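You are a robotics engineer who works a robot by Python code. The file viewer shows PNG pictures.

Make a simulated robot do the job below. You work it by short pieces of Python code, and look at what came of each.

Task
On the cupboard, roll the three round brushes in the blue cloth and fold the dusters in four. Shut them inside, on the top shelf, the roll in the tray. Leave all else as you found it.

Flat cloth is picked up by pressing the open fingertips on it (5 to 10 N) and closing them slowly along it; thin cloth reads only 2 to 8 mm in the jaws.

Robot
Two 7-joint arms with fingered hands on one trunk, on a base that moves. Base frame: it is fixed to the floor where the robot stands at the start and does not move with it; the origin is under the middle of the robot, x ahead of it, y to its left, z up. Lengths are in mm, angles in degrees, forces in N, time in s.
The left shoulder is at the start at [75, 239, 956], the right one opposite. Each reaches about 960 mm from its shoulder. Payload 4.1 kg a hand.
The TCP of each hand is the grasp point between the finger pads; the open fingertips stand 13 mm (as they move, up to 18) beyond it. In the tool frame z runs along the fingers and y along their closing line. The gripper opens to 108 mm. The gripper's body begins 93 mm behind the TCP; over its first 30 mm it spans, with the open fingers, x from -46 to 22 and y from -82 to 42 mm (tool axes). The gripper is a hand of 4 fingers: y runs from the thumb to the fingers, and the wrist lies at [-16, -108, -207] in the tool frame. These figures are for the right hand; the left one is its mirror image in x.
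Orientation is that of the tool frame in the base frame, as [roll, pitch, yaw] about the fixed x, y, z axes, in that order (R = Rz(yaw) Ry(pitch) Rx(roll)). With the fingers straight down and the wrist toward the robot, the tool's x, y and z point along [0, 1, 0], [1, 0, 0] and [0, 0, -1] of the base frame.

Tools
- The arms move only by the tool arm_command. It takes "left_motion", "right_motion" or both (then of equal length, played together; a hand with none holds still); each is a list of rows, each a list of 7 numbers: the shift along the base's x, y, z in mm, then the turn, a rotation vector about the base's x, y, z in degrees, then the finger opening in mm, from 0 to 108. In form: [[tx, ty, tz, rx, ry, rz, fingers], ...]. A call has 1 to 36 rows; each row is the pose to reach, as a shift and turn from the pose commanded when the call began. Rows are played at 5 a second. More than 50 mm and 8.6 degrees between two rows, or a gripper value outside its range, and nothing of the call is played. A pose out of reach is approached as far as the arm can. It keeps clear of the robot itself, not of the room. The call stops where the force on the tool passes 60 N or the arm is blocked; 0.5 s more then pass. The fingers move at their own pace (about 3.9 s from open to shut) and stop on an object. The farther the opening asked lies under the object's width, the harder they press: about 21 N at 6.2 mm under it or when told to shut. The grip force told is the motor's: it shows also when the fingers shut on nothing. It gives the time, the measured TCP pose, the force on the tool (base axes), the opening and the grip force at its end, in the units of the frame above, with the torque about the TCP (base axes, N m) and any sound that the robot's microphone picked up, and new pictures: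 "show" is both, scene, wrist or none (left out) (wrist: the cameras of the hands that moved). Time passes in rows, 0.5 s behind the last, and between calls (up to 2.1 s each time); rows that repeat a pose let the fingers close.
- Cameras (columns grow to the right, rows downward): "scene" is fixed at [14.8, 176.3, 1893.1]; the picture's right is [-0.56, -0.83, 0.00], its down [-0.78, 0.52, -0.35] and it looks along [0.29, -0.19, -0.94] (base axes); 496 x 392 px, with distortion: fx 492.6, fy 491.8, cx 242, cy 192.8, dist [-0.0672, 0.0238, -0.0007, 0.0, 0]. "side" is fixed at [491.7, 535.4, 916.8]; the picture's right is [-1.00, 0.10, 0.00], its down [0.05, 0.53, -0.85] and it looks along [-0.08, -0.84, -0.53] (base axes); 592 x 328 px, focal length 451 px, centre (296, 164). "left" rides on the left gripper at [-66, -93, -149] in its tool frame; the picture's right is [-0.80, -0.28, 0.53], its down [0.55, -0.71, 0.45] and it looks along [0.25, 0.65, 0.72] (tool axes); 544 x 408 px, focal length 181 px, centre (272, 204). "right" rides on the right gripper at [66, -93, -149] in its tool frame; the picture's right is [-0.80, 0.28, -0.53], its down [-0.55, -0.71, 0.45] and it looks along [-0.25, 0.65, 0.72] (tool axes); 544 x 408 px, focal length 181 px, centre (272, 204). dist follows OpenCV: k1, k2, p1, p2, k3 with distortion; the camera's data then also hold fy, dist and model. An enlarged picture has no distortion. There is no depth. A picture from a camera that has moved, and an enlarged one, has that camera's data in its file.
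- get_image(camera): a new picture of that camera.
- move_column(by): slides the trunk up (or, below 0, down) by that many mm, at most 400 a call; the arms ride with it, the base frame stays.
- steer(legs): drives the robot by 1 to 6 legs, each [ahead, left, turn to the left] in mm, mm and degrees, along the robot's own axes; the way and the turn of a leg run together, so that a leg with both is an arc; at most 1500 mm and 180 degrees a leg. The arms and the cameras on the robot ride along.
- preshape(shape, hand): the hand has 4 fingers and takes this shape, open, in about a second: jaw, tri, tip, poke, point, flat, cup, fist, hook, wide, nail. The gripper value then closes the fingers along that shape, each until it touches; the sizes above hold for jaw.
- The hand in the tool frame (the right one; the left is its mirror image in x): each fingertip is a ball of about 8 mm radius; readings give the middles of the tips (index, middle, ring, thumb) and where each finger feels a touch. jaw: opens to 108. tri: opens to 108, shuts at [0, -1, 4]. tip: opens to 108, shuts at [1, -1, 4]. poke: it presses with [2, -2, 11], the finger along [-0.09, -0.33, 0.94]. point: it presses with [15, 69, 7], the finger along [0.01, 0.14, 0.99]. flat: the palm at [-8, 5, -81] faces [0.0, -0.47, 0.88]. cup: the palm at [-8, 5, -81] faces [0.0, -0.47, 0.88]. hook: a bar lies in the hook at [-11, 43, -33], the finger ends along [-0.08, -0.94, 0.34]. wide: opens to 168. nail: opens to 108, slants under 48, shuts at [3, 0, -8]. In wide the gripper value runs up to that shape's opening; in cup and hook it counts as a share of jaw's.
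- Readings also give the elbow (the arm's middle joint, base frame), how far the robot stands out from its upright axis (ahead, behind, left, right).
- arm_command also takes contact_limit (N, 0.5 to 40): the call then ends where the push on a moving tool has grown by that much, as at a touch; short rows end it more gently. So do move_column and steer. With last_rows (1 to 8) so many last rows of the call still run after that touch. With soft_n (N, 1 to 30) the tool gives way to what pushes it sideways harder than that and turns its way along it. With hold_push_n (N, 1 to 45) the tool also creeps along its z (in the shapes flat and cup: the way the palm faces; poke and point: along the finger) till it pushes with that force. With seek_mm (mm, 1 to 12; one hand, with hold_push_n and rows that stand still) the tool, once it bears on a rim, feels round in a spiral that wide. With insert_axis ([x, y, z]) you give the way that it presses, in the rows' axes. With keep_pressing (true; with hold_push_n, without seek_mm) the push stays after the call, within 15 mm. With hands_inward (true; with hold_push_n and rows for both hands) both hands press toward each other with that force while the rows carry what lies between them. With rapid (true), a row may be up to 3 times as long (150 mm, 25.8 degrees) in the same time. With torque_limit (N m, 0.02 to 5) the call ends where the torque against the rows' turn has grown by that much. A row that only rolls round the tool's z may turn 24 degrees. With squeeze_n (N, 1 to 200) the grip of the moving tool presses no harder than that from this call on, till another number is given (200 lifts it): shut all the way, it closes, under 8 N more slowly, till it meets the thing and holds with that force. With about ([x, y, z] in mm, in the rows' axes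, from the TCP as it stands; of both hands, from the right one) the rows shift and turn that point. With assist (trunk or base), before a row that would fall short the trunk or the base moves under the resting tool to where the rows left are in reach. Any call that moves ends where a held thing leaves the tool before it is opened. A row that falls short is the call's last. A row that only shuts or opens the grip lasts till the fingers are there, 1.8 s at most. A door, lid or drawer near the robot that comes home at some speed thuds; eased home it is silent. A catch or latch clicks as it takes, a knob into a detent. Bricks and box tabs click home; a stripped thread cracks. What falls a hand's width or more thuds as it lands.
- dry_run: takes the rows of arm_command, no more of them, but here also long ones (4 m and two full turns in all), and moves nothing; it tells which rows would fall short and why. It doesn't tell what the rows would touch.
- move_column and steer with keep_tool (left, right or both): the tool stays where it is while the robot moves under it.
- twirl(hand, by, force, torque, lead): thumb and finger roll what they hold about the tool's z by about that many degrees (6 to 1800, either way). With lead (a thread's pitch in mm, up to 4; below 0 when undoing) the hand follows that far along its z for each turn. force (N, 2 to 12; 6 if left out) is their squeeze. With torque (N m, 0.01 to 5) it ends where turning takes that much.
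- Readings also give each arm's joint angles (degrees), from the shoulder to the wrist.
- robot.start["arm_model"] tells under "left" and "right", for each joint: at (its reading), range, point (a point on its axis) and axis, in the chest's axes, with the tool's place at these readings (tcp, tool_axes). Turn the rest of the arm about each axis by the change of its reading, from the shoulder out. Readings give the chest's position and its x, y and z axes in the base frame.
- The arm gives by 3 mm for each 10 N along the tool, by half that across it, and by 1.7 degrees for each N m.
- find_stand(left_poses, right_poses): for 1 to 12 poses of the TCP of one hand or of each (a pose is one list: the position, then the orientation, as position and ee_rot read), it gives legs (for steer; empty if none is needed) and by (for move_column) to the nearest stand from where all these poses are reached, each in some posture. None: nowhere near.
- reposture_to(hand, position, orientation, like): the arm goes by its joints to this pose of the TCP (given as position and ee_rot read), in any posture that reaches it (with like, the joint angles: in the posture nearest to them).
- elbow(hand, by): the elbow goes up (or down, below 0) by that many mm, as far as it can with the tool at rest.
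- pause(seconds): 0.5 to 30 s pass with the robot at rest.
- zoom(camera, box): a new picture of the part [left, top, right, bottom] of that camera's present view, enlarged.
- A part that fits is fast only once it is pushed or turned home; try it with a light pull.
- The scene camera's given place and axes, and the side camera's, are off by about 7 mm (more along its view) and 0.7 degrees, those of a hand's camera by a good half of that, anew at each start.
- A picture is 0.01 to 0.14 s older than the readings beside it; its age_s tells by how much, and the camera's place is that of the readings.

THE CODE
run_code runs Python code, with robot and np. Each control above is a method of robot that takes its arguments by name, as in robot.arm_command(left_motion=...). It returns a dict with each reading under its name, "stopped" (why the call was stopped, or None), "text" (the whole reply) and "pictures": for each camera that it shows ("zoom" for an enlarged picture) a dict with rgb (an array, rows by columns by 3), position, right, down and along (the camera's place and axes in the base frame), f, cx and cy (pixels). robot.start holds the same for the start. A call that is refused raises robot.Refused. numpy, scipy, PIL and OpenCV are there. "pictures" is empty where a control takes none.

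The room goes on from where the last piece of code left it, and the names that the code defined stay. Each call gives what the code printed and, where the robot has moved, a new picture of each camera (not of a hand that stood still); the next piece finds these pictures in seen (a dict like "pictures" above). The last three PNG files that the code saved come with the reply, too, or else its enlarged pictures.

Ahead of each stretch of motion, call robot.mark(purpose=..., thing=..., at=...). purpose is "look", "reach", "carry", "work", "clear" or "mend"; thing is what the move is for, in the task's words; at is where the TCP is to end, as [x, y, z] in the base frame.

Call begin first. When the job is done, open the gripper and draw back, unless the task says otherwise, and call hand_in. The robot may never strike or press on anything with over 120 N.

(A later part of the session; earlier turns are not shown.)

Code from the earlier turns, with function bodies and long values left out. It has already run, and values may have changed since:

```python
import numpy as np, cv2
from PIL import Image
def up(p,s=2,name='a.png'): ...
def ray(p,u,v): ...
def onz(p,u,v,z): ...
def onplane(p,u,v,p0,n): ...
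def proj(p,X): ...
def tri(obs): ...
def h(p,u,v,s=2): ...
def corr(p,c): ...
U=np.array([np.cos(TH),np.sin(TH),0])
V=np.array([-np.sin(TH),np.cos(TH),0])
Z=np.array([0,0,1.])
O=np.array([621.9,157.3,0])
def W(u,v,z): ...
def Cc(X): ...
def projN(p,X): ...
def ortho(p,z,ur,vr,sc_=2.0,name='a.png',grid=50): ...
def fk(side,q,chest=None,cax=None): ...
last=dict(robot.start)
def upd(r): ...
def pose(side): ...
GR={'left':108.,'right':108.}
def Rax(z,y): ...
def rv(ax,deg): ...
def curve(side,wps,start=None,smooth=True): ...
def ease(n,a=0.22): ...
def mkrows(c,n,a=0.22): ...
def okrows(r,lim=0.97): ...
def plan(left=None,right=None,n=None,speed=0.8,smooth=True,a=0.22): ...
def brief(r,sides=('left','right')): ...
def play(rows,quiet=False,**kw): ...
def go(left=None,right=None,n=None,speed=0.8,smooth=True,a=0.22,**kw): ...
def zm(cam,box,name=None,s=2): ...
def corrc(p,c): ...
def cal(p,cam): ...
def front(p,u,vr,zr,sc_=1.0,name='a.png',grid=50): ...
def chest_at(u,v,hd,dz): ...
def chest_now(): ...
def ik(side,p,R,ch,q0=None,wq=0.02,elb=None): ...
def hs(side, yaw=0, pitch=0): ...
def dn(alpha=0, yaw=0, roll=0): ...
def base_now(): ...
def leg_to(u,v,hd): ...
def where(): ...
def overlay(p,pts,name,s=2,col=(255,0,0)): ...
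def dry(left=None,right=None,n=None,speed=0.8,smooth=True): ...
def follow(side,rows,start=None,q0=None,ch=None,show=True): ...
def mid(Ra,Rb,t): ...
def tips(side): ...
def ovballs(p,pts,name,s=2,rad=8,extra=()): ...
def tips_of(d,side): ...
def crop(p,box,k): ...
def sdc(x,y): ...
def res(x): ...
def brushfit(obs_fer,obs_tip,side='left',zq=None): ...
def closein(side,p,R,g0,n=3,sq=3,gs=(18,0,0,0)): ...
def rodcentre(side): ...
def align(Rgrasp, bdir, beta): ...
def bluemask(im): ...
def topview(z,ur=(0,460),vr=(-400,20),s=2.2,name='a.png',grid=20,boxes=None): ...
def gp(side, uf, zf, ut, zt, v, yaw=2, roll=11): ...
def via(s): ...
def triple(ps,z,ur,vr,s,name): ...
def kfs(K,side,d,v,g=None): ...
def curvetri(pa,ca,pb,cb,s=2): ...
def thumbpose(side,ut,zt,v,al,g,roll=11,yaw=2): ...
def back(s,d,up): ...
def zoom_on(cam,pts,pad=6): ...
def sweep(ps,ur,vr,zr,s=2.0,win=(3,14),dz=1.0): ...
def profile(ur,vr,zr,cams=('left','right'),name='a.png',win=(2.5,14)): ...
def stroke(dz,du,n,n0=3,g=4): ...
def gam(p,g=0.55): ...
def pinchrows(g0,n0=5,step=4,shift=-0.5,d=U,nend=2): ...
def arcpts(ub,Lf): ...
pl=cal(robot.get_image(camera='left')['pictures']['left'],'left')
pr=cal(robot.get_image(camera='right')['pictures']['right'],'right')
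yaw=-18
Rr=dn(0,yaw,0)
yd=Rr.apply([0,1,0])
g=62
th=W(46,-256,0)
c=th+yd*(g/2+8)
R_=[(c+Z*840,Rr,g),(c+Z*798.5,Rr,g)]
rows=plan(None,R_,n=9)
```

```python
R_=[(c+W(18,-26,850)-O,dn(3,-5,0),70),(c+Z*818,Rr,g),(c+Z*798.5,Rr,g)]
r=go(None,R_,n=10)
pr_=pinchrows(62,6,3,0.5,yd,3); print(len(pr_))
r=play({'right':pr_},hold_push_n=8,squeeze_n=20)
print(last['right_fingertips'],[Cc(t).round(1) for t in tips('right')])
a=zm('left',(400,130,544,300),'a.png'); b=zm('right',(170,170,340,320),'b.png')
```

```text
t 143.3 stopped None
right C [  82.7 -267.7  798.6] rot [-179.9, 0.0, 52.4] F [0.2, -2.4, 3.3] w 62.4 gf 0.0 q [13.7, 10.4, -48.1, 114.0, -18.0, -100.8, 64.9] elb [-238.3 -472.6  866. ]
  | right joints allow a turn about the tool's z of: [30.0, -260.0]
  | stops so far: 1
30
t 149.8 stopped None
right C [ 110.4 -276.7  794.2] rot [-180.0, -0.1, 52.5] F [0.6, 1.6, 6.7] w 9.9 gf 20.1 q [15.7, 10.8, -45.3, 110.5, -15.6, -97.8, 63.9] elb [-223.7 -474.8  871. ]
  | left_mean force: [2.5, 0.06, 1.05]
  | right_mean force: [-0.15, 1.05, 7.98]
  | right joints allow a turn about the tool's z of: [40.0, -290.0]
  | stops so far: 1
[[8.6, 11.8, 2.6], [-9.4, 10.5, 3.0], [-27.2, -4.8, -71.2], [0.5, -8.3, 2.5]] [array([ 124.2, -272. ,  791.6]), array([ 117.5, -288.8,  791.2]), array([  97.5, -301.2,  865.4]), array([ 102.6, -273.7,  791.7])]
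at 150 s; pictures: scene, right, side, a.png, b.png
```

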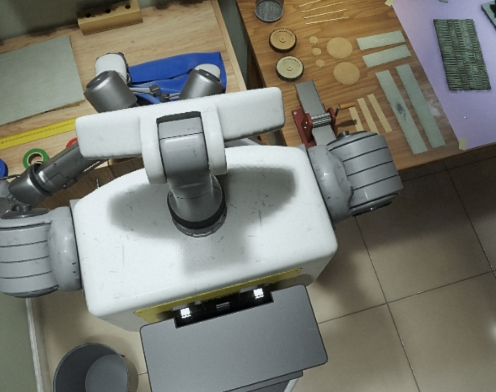

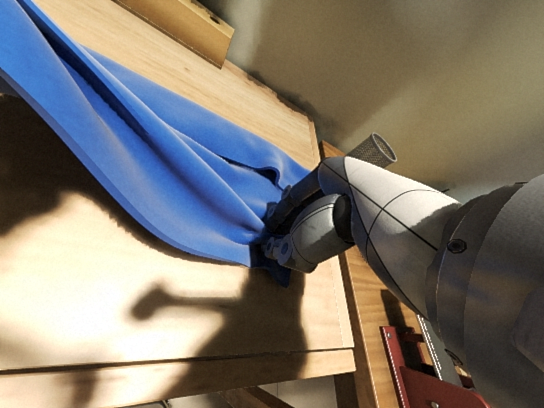

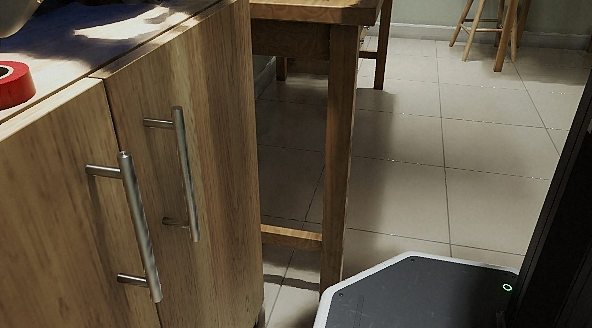

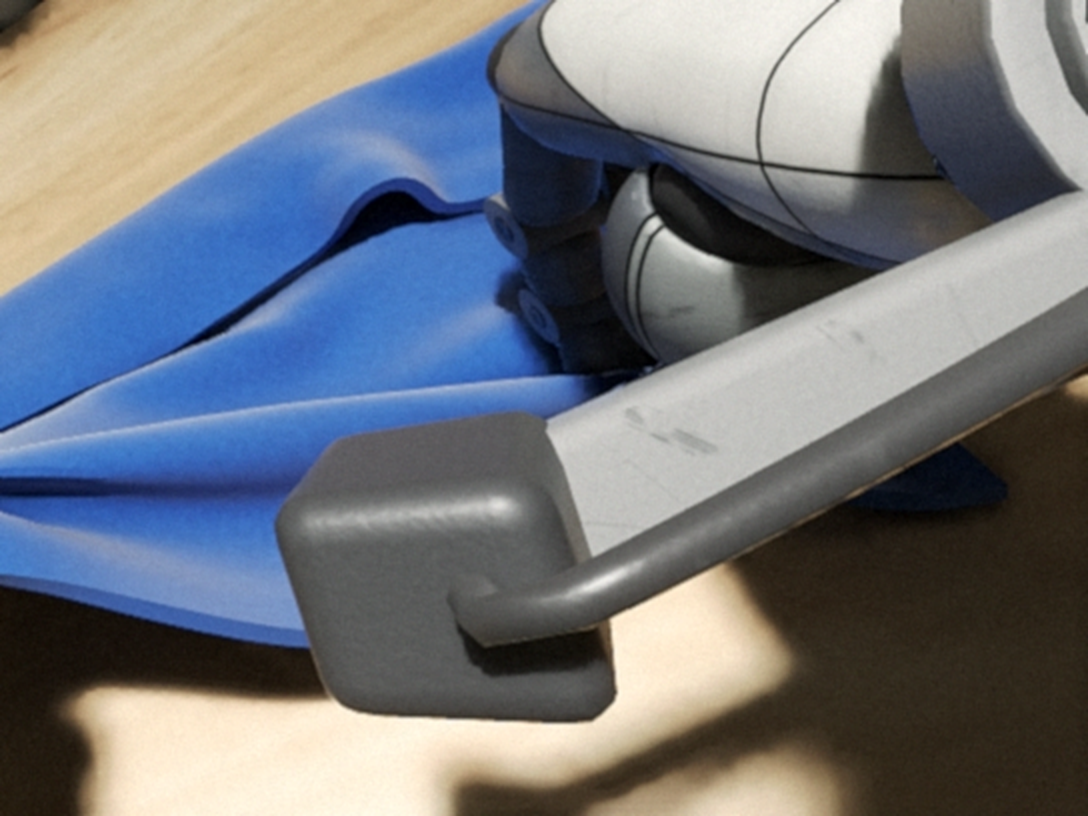

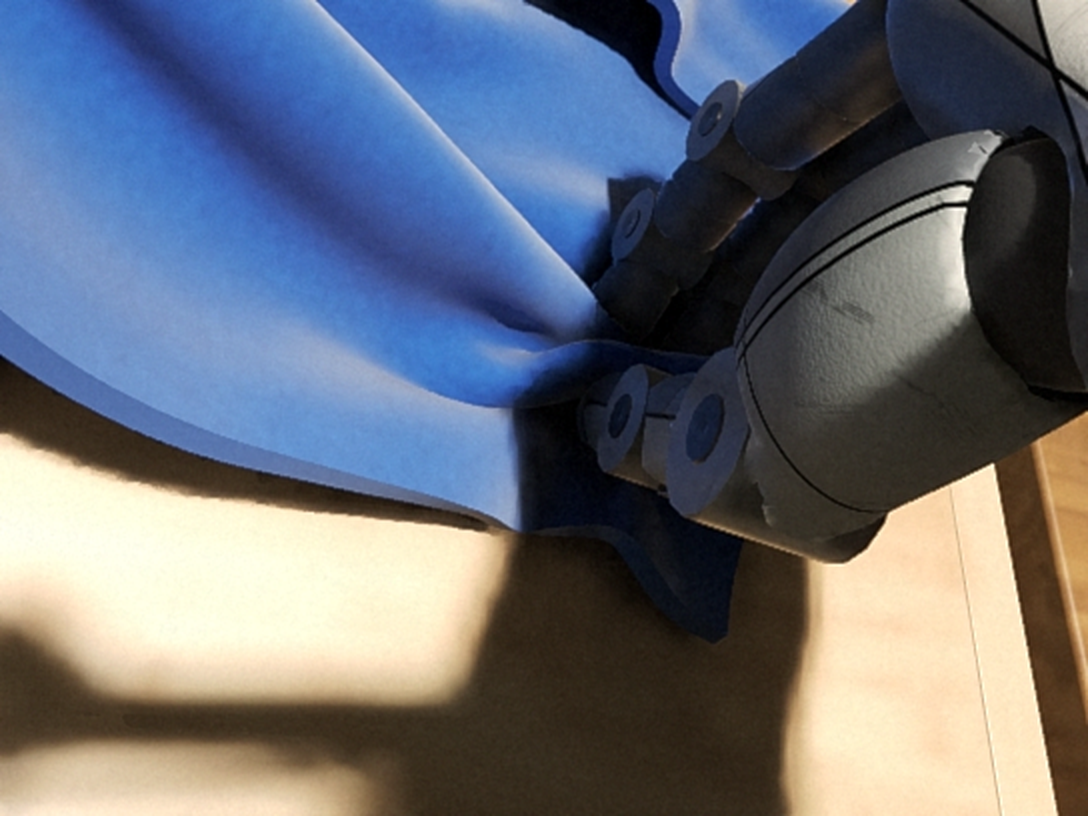

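```python
robot.mark(purpose='work',thing='blue cloth, wrap over the brushes',at=W(282,-303,850).tolist())
def arcp(ub,Lf,th,sl):
    t=np.radians(th); r=11
    return np.array([ub-r*np.sin(t),794-r*np.cos(t)])+(Lf-r*t-sl)*np.array([-np.cos(t),np.sin(t)])
def hp(u,z,v,R): return W(u,v,z)-R.apply([0,4,7])
# explicit rows: right catches up, then both go on
from scipy.interpolate import PchipInterpolator as PC
n=22; tt=np.arange(1,n+1)/n
s_=tt*tt*(3-2*tt)*0.5+tt*0.5
thR=150*s_; thL=np.maximum(53,PC([0,40,75,150],[53,55,76,150])(thR))
rows={'left':[],'right':[]}
pL,RL=pose('left'); pR,RR=pose('right')
offL=pL-hp(*arcp(216,160,53,6),-96,RL); offR=pR-hp(*arcp(218,107,0,0),-277,RR); print(offL.round(1),offR.round(1))
for a,b in zip(thL,thR):
    k=np.interp(a,[53,90],[1,0]); R=dn(np.interp(a,[53,90,150],[9.2,8,-3]),1,0)
    p=hp(*arcp(216,160,a,np.interp(a,[53,90,130,150],[6,8,6,2])),np.interp(a,[53,80],[-96,-98]),R)+k*offL
    rows['left'].append(np.r_[p-pL,np.degrees((R*RL.inv()).as_rotvec()),0])
    k=np.interp(b,[0,35],[1,0]); R=dn(np.interp(b,[0,50,90,150],[0,8,8,-3]),np.interp(b,[0,45],[-17.6,1]),0)
    p=hp(*arcp(218,107,b,np.interp(b,[0,30,90,130,150],[0,5,8,6,2])),np.interp(b,[0,45],[-277,-303]),R)+k*offR
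    rows['right'].append(np.r_[p-pR,np.degrees((R*RR.inv()).as_rotvec()),0])
rows={k:np.array(v) for k,v in rows.items()}
for a,b in zip(rows['left'],rows['right']): print(Cc(pL+a[:3]).round(),Cc(pR+b[:3]).round(),round(np.linalg.norm(pL+a[:3]-pR-b[:3])))
print(okrows(rows['left']),okrows(rows['right']),robot.dry_run(left_motion=rows['left'].tolist(),right_motion=rows['right'].tolist())['text'][:200])
print(last['left_wrist_force'],last['left_gripper_width'])
```

```text
[ 3.5 -0.8  0.3] [ 2.7 -1.9  4.2]
[119. -96. 909.] [ 111. -279.  801.] 213
[119. -96. 909.] [ 112. -282.  809.] 211
[120. -96. 909.] [ 114. -285.  817.] 210
[120. -96. 910.] [ 118. -288.  827.] 210
[121. -96. 910.] [ 122. -292.  836.] 210
[122. -96. 911.] [ 128. -296.  845.] 211
[124. -96. 912.] [ 136. -301.  855.] 214
[129. -96. 916.] [ 146. -303.  863.] 214
[140. -97. 922.] [ 156. -303.  870.] 213
[154. -97. 928.] [ 168. -303.  876.] 213
[168. -98. 932.] [ 180. -303.  880.] 212
[183. -98. 934.] [ 193. -303.  882.] 212
[198. -98. 935.] [ 205. -303.  882.] 212
[215. -98. 935.] [ 217. -303.  881.] 212
[233. -98. 932.] [ 228. -303.  879.] 212
[249. -98. 927.] [ 238. -303.  876.] 212
[265. -98. 920.] [ 247. -303.  871.] 212
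[280. -98. 912.] [ 254. -303.  866.] 212
[292. -98. 903.] [ 261. -303.  862.] 211
[303. -98. 893.] [ 267. -303.  857.] 211
[312. -98. 884.] [ 271. -303.  853.] 211
[319. -98. 875.] [ 275. -303.  849.] 211
True True every row is in reach
left fingertips at the last pose, as now bent (base frame): [[895.0, -56.0, 870.0], [900.0, -37.0, 870.0], [896.0, -18.0, 946.0], [884.0, -44.0, 873.0]]
right fingertips at the l
[3.6, 0.4, 0.4] 3.3
at 150 s; pictures: scene, side
```

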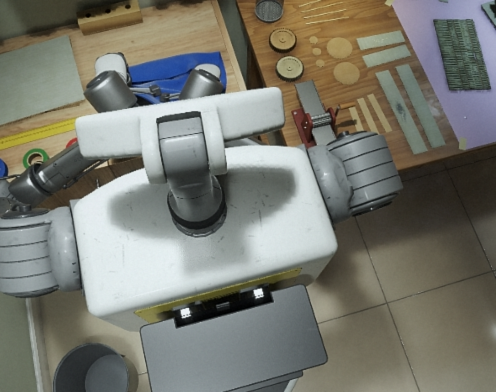

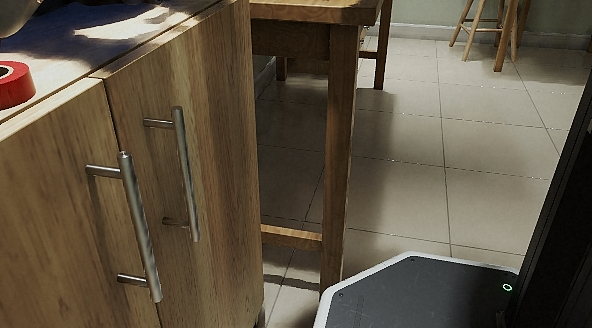

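```python
k=np.clip(thR/45,0,1)
rows['right'][:,:3]+=np.outer(k,V*9); rows['left'][:,:3]+=np.outer(k,-V*1)
r=play(rows)
print(last['left_fingertips'],last['right_fingertips'])
a=zm('left',(150,120,544,408),'a.png'); b=zm('right',(0,120,394,408),'b.png')
```

```text
t 154.7 stopped None
left C [319.  -99.8 875.2] rot [-176.9, 0.0, 70.8] F [-0.2, -2.0, 0.2] w 0.7 gf 20.3 q [48.3, 23.2, -46.2, 86.4, 23.2, -81.5, 55.1] elb [ -34.8  131.7 1016. ]
right C [ 274.7 -294.6  846.3] rot [-176.9, 0.0, 70.8] F [0.5, 0.4, 1.7] w 6.6 gf 20.5 q [36.9, 16.7, -36.0, 92.6, 12.2, -85.3, 45.1] elb [ -89.6 -495.4  952. ]
  | left joints allow a turn about the tool's z of: [100.0, -30.0]
  | right joints allow a turn about the tool's z of: [40.0, -130.0]
  | stops so far: 1
[[-9.7, 8.2, 4.0], [11.7, 9.2, 4.3], [26.7, -4.5, -71.1], [-1.9, -5.4, 1.5]] [[8.8, 13.1, 4.2], [-9.7, 10.2, 2.9], [-27.2, -4.8, -71.2], [0.5, -8.3, 2.5]]
at 155 s; pictures: scene, right, left, side, a.png, b.png
```

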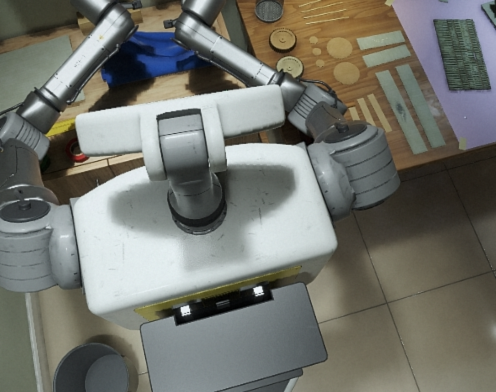

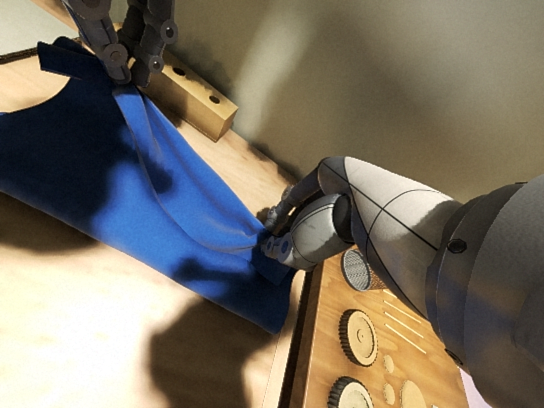

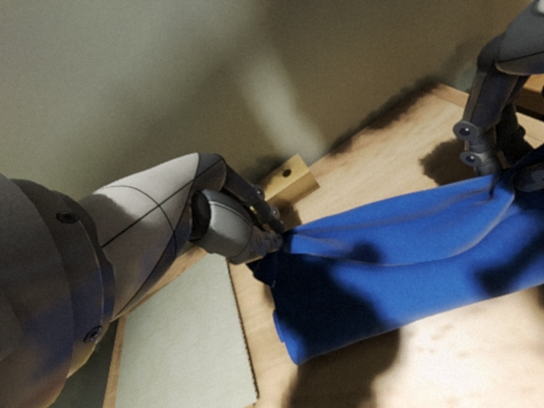

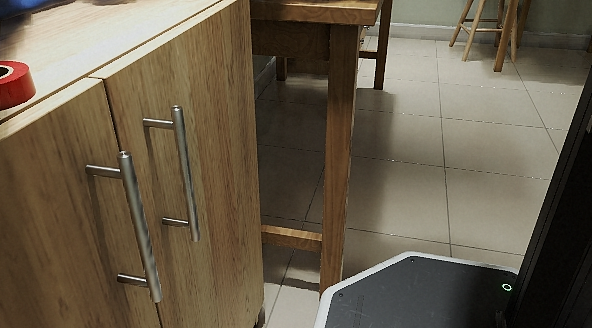

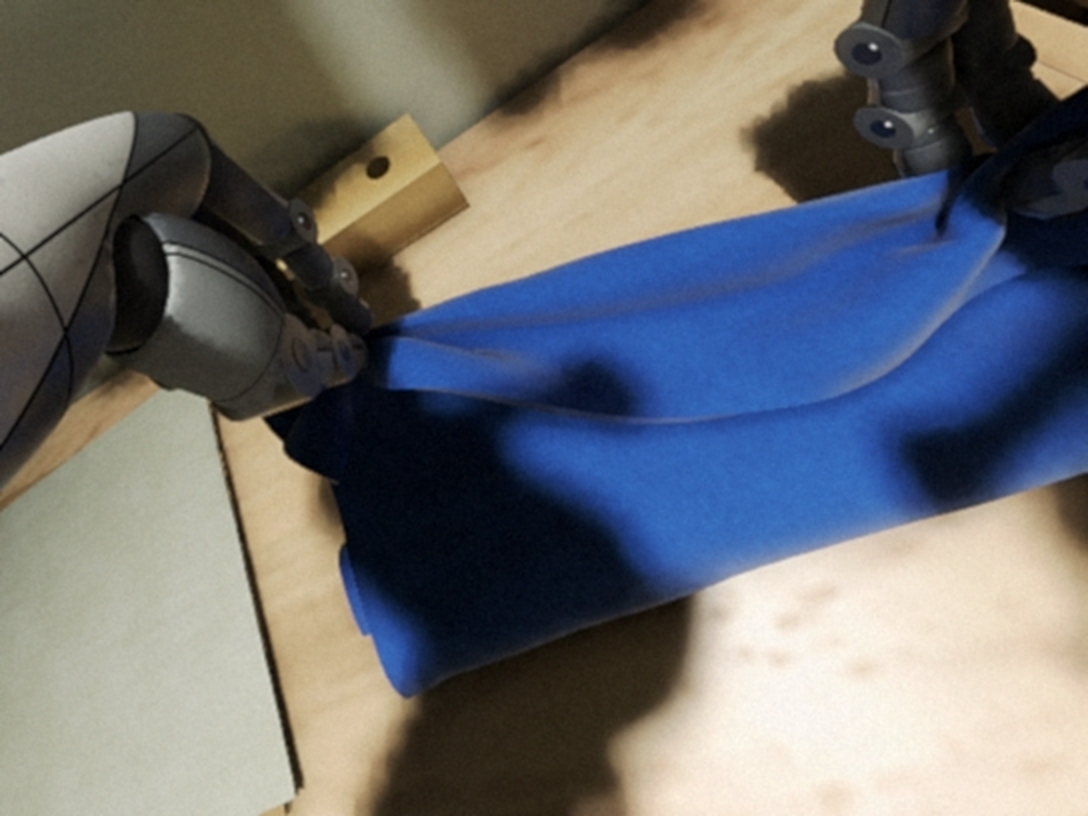

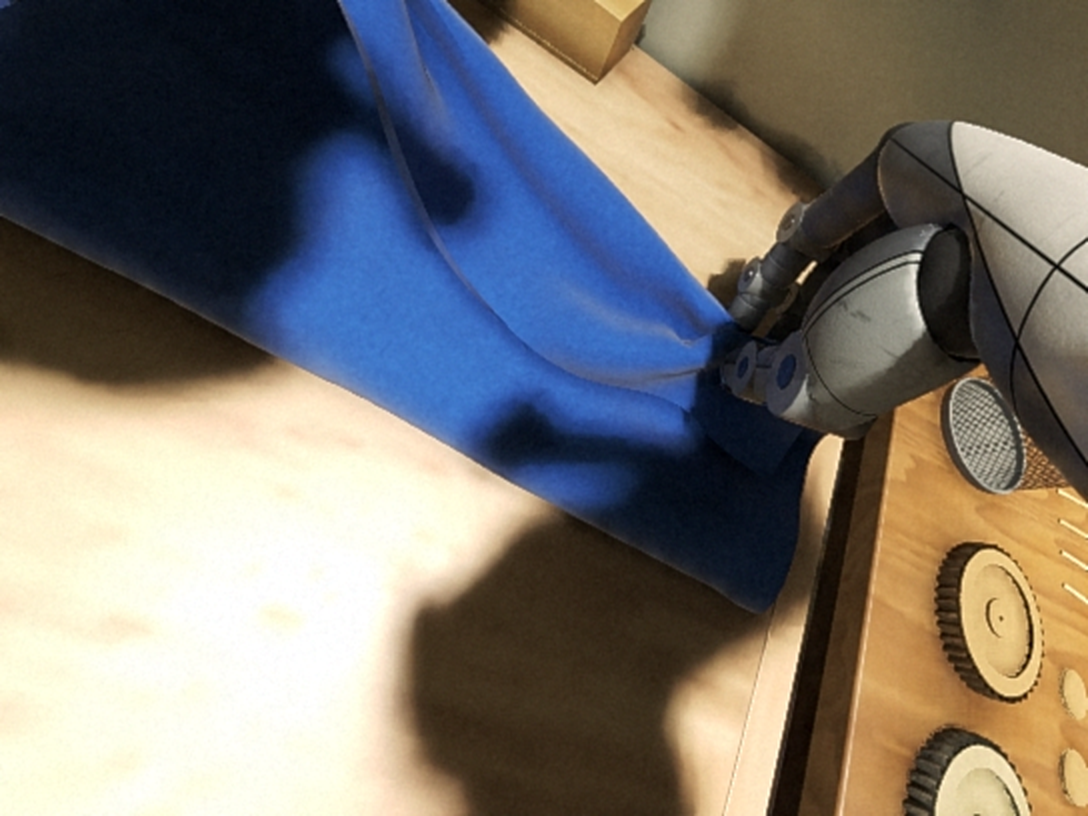

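```python
robot.mark(purpose='clear',thing='blue cloth',at=W(245,-270,865).tolist())
RL=pose('left')[1]; RR=pose('right')[1]
pL=pose('left')[0]; pR=pose('right')[0]
n=7; rowsL=[];rowsR=[]
for i in range(n):
    k=min(1,(i+1)/5); g=[0,0,0,6,12,18,24][i]; e=max(0,i-3)*3
    rowsL.append(np.r_[U*(20*k+e)-Z*30*k,0,0,0,g]); rowsR.append(np.r_[U*(14*k+e)-Z*18*k,0,0,0,g+(4 if g else 0)])
r=play({'left':np.array(rowsL),'right':np.array(rowsR)})
a=zm('left',(150,120,544,408),'a.png'); b=zm('right',(0,120,394,408),'b.png')
```

```text
t 156.8 stopped None
left C [348.4 -99.5 844.7] rot [-176.9, 0.0, 70.9] F [0.6, -1.1, -0.7] w 22.4 gf 0.0 q [49.8, 20.7, -47.2, 76.0, 23.1, -74.2, 53.1] elb [ -28.   112.9 1018. ]
right C [ 298.1 -294.7  827.5] rot [-176.9, 0.0, 70.8] F [-0.7, -1.7, 0.6] w 24.4 gf 0.0 q [38.6, 15.9, -36.3, 85.6, 12.7, -80.2, 44.3] elb [ -81.  -486.9  958. ]
  | left joints allow a turn about the tool's z of: [80.0, -30.0]
  | right joints allow a turn about the tool's z of: [40.0, -110.0]
  | stops so far: 1
at 157 s; pictures: scene, right, left, side, a.png, b.png
```

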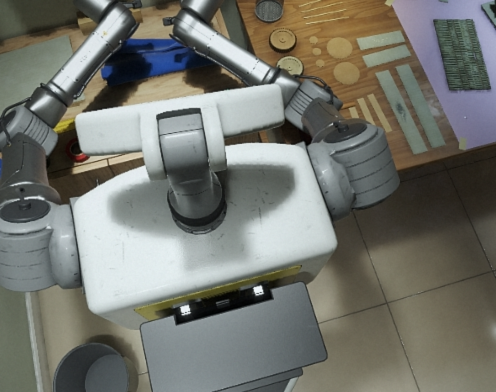

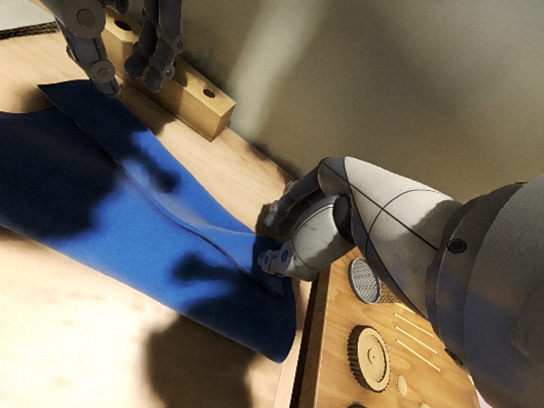

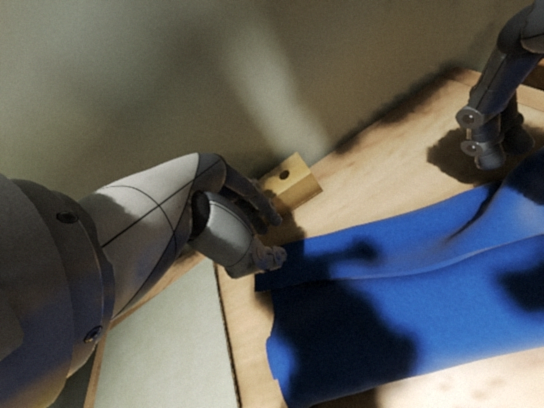

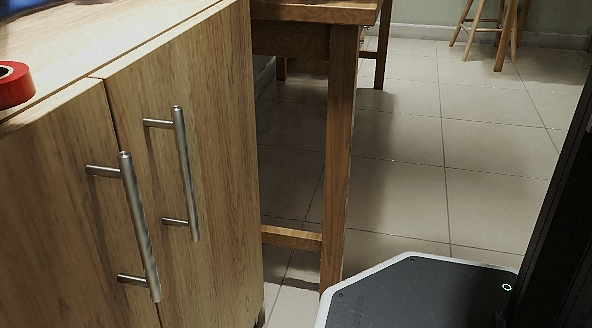

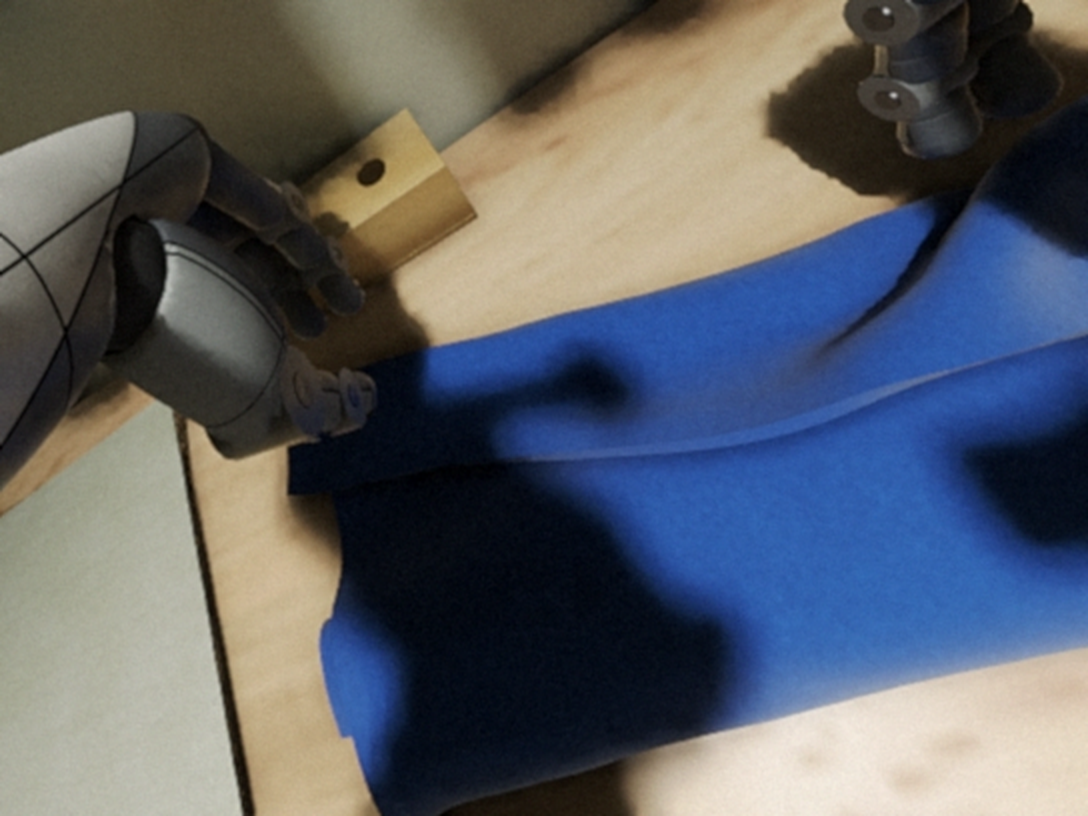

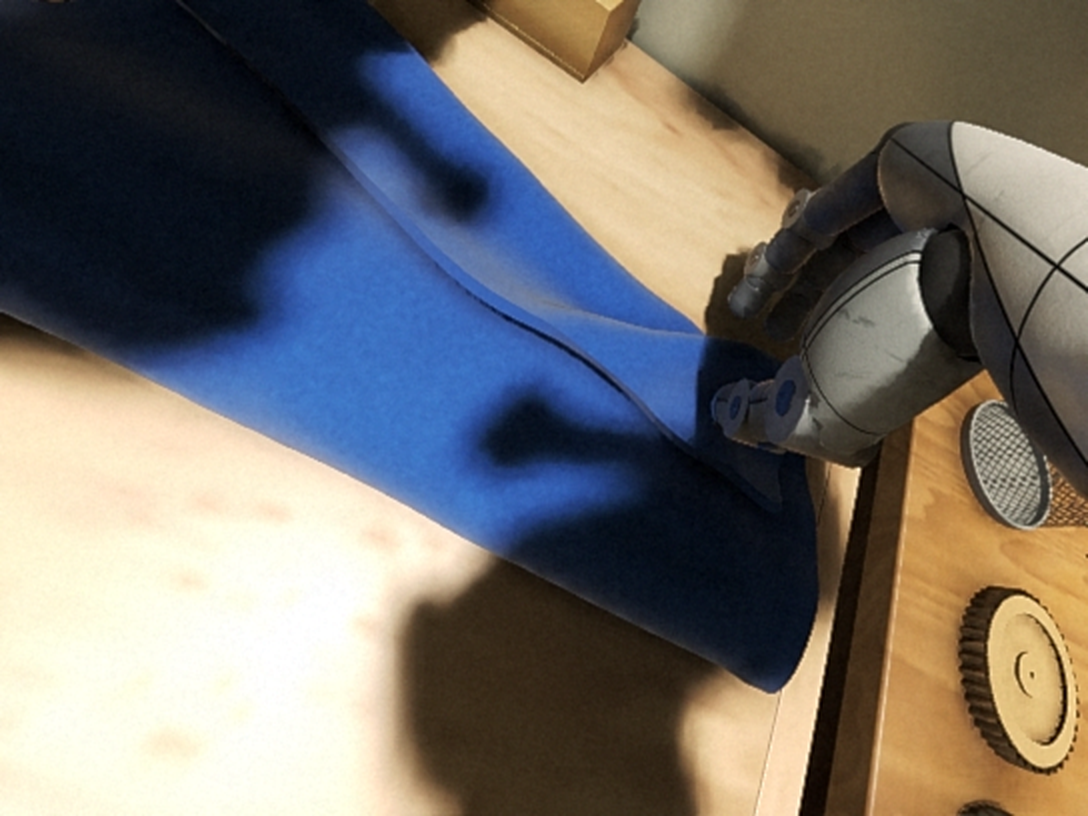

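```python
def hands():
    return cal(robot.get_image(camera='left')['pictures']['left'],'left'),cal(robot.get_image(camera='right')['pictures']['right'],'right')
def gm(p,g=0.6):
    q=dict(p); q['rgb']=(255*(p['rgb']/255.)**g).astype(np.uint8); return q
pl,pr=hands()
triple([gm(pl),gm(pr)],797,(170,400),(-400,-10),2.2,'b.png')
topview(797,(140,420),(-400,0),2.2,'c.png')
ps=profile((190,360),(-260,-140),(775,835),name='a.png')
```

```text
at 157 s; pictures: b.png, c.png, a.png
```

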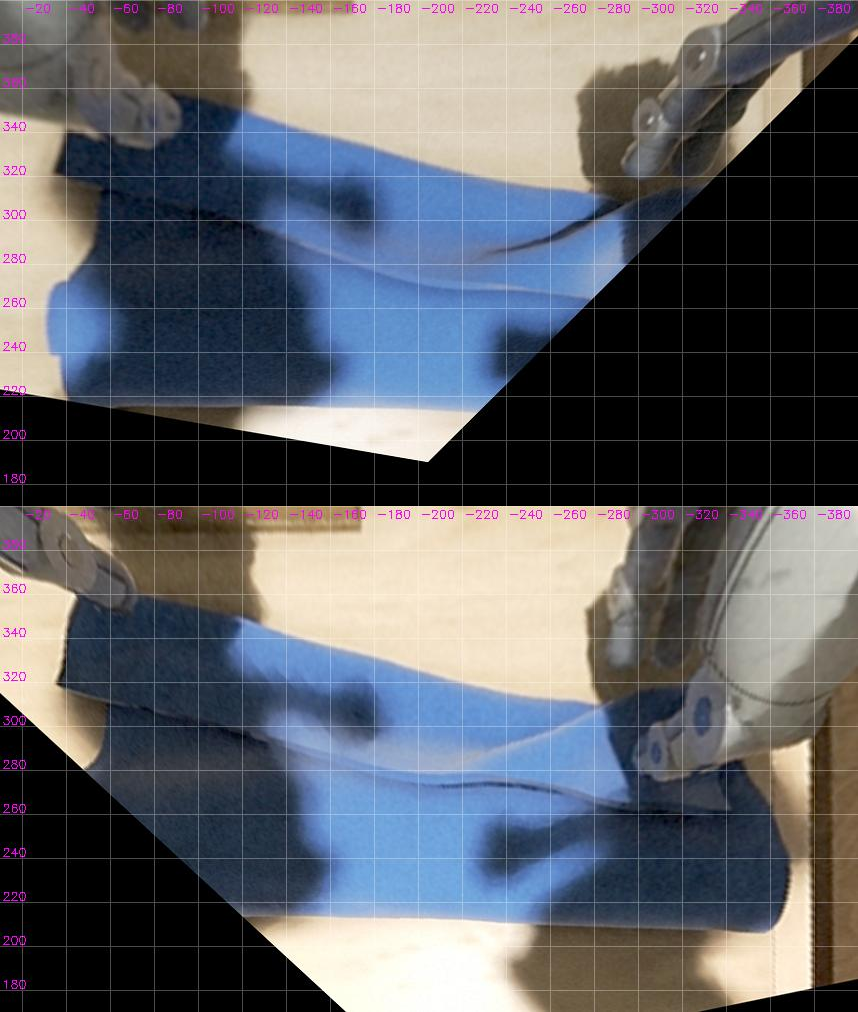

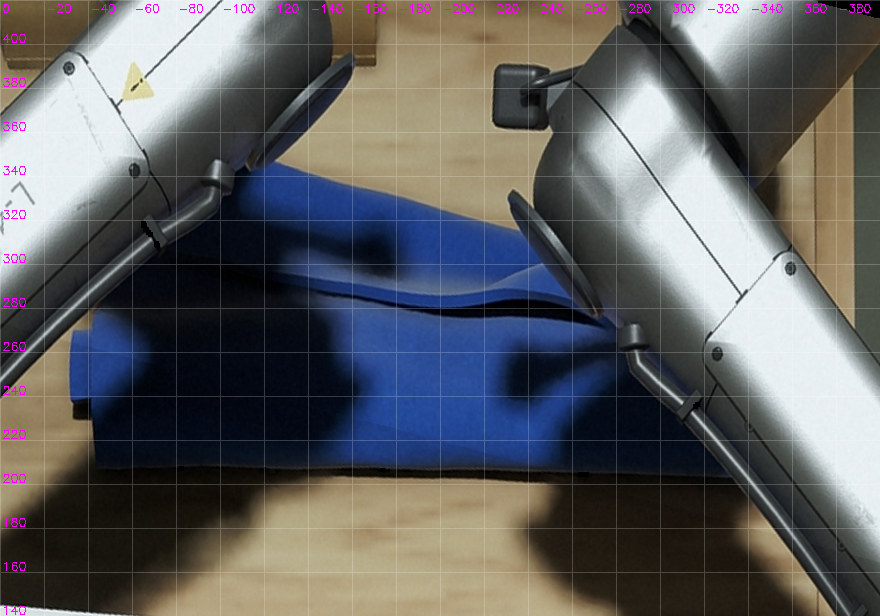

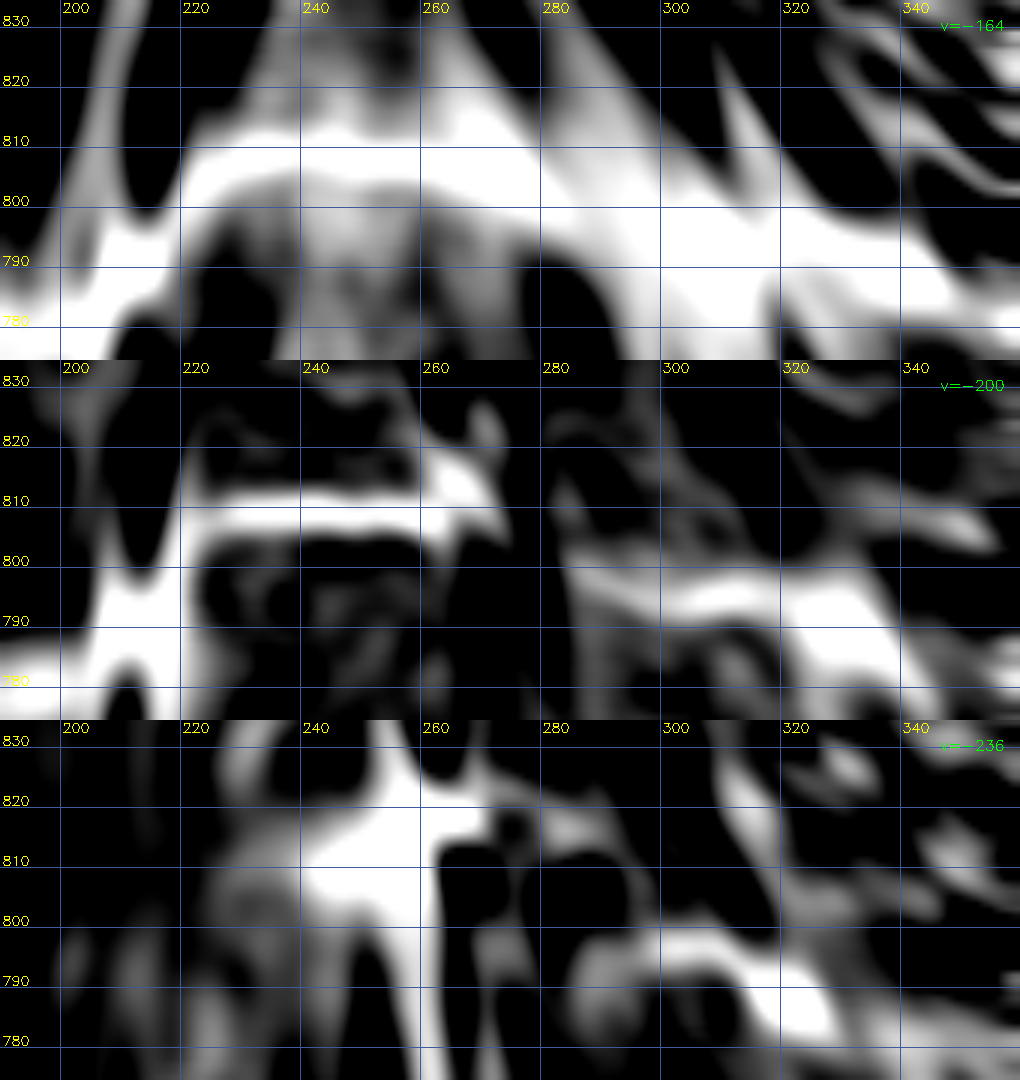

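```python
ZL=zm('left',(300,160,544,343)); ZR=zm('right',(100,140,320,305))
Image.fromarray(cv2.resize(gam(ZL,0.7),None,fx=2,fy=2,interpolation=cv2.INTER_CUBIC)).save('a.png')
Image.fromarray(cv2.resize(gam(ZR,0.7),None,fx=2,fy=2,interpolation=cv2.INTER_CUBIC)).save('b.png')
```

```text
at 157 s; pictures: a.png, b.png
```

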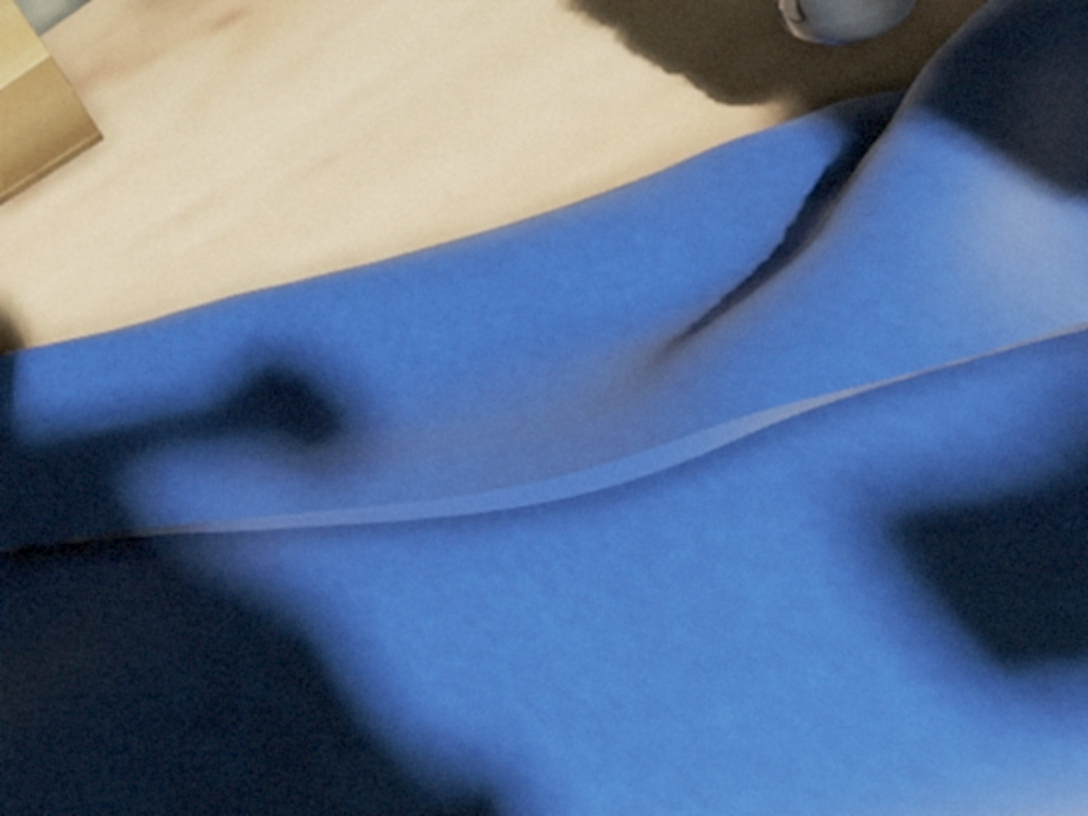

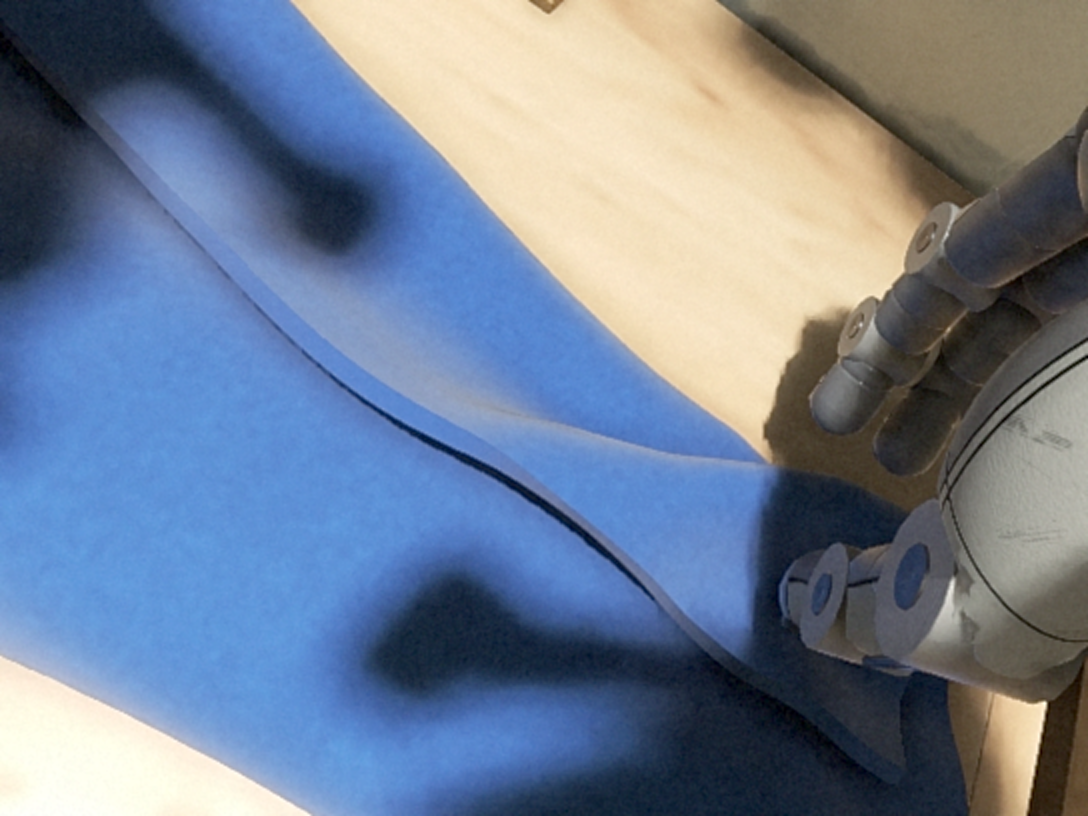

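```python
ZLc=cal(ZL,'left'); ZRc=cal(ZR,'right')
cb=[(0,15),(80,105),(160,190),(240,280),(320,355),(400,410),(480,455),(560,510),(620,565),(680,620),(740,670),(820,720),(895,775)]
curvetri(ZLc,[(10,550),(150,532),(300,520),(450,506),(600,475),(700,443),(800,408),(900,378),(1000,348),(1080,327)],ZRc,cb)
print('corner R', Cc(onz(*h(ZRc,897,778),812)))
sc=cal(zm('scene',(90,20,230,95),'a.png'),'scene')
```

```text
[311.4 -91.4 776.7] 2.3
   [ 295.7 -129.7  794.2] 0.0
   [ 284.9 -160.3  797.8] 0.0
   [ 275.8 -185.5  804.2] 0.0
   [ 270.5 -207.6  811.4] 0.1
   [ 268.9 -221.4  815.5] 0.0
   [ 268.  -235.2  816.3] 0.0
   [ 266.5 -247.7  816.3] 0.0
   [ 265.3 -261.8  811.3] 0.1
   [ 264.  -272.2  808.3] 0.0
corner R [ 255.5 -332.4  812. ]
at 157 s; pictures: a.png
```

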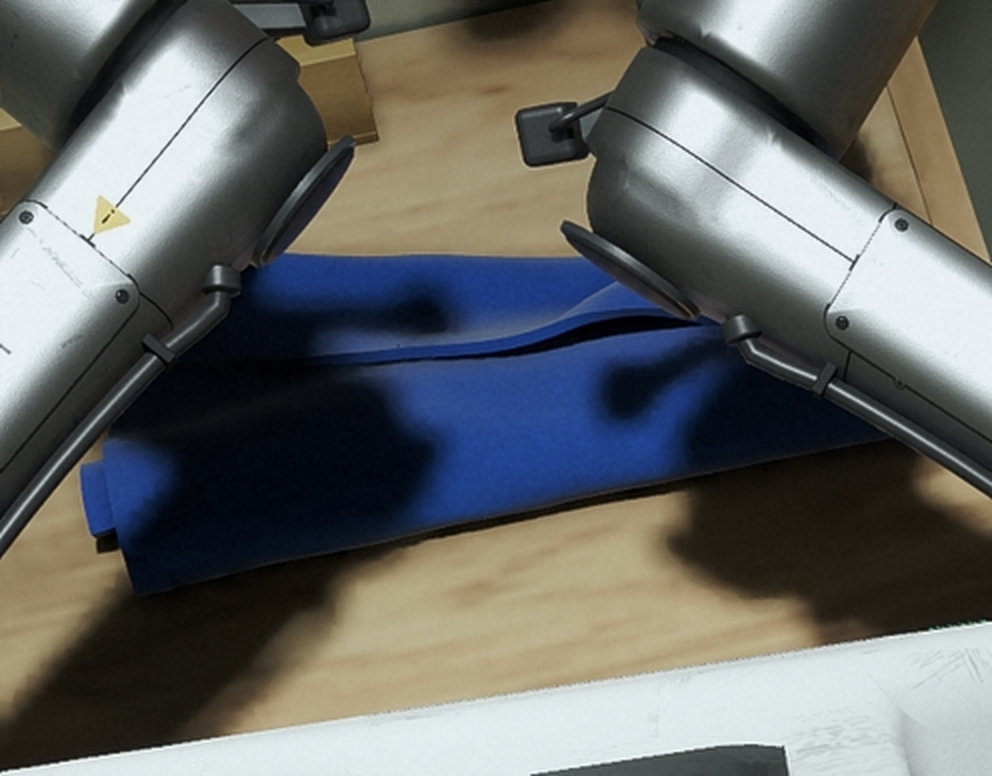

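```python
robot.mark(purpose='work',thing='hem of the blue cloth',at=W(262,-238,817).tolist())
RL=pose('left')[1]; RR=pose('right')[1]
RLg=dn(0,1,-7); RRg=dn(0,1,7)
# right: up and to the front of the hem, opening wide; left: over the pack
R_=[(W(296,-294,845),RR,30),(W(235,-262,850),mid(RR,RRg,0.6),70),(W(188,-238,828),RRg,106),(W(190,-237,820.5),RRg,106)]
L=[(W(344,-99,856),RL,30),(W(290,-100,856),mid(RL,RLg,0.6),55),(W(250,-102,840),RLg,78),(W(245,-102,830),RLg,78)]
rows=plan(L,R_,n=16); print(rows['right'][:,6])
r=play(rows)
print([Cc(t).round(1) for t in tips('right')],[Cc(t).round(1) for t in tips('left')])
a=zm('left',(250,120,544,340),'a.png'); b=zm('right',(60,100,340,310),'b.png')
```

```text
[ 28.5  29.3  32.6  39.   45.4  51.8  58.2  64.6  71.1  78.1  85.   92.
  98.9 104.9 106.  106. ]
t 160.5 stopped None
left C [ 245.  -102.   830.9] rot [-179.8, 7.1, 71.2] F [2.1, 0.8, -0.1] w 75.2 gf 0.0 q [35.1, 26.3, -46.7, 100.8, 15.6, -77.6, 62.3] elb [-101.9  170.2  959. ]
right C [ 189.2 -236.7  821. ] rot [-179.9, -6.7, 71.2] F [-0.7, -2.1, 3.4] w 101.6 gf 0.1 q [25.4, 13.3, -40.6, 105.1, 3.3, -84.4, 51.9] elb [-158.2 -485.1  901. ]
  | left joints allow a turn about the tool's z of: [220.0, -20.0]
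  | right joints allow a turn about the tool's z of: [40.0, -230.0]
  | stops so far: 1
[array([ 246.9, -224.9,  817.4]), array([ 247.8, -244.5,  816.1]), array([ 181.3, -270.3,  877.7]), array([ 131.1, -244.7,  817.6])] [array([ 291.2, -112.3,  828.1]), array([292.1, -92.8, 826. ]), array([236.3, -68.7, 887.7]), array([198.7, -98.5, 828. ])]
at 161 s; pictures: scene, right, left, side, a.png, b.png
```

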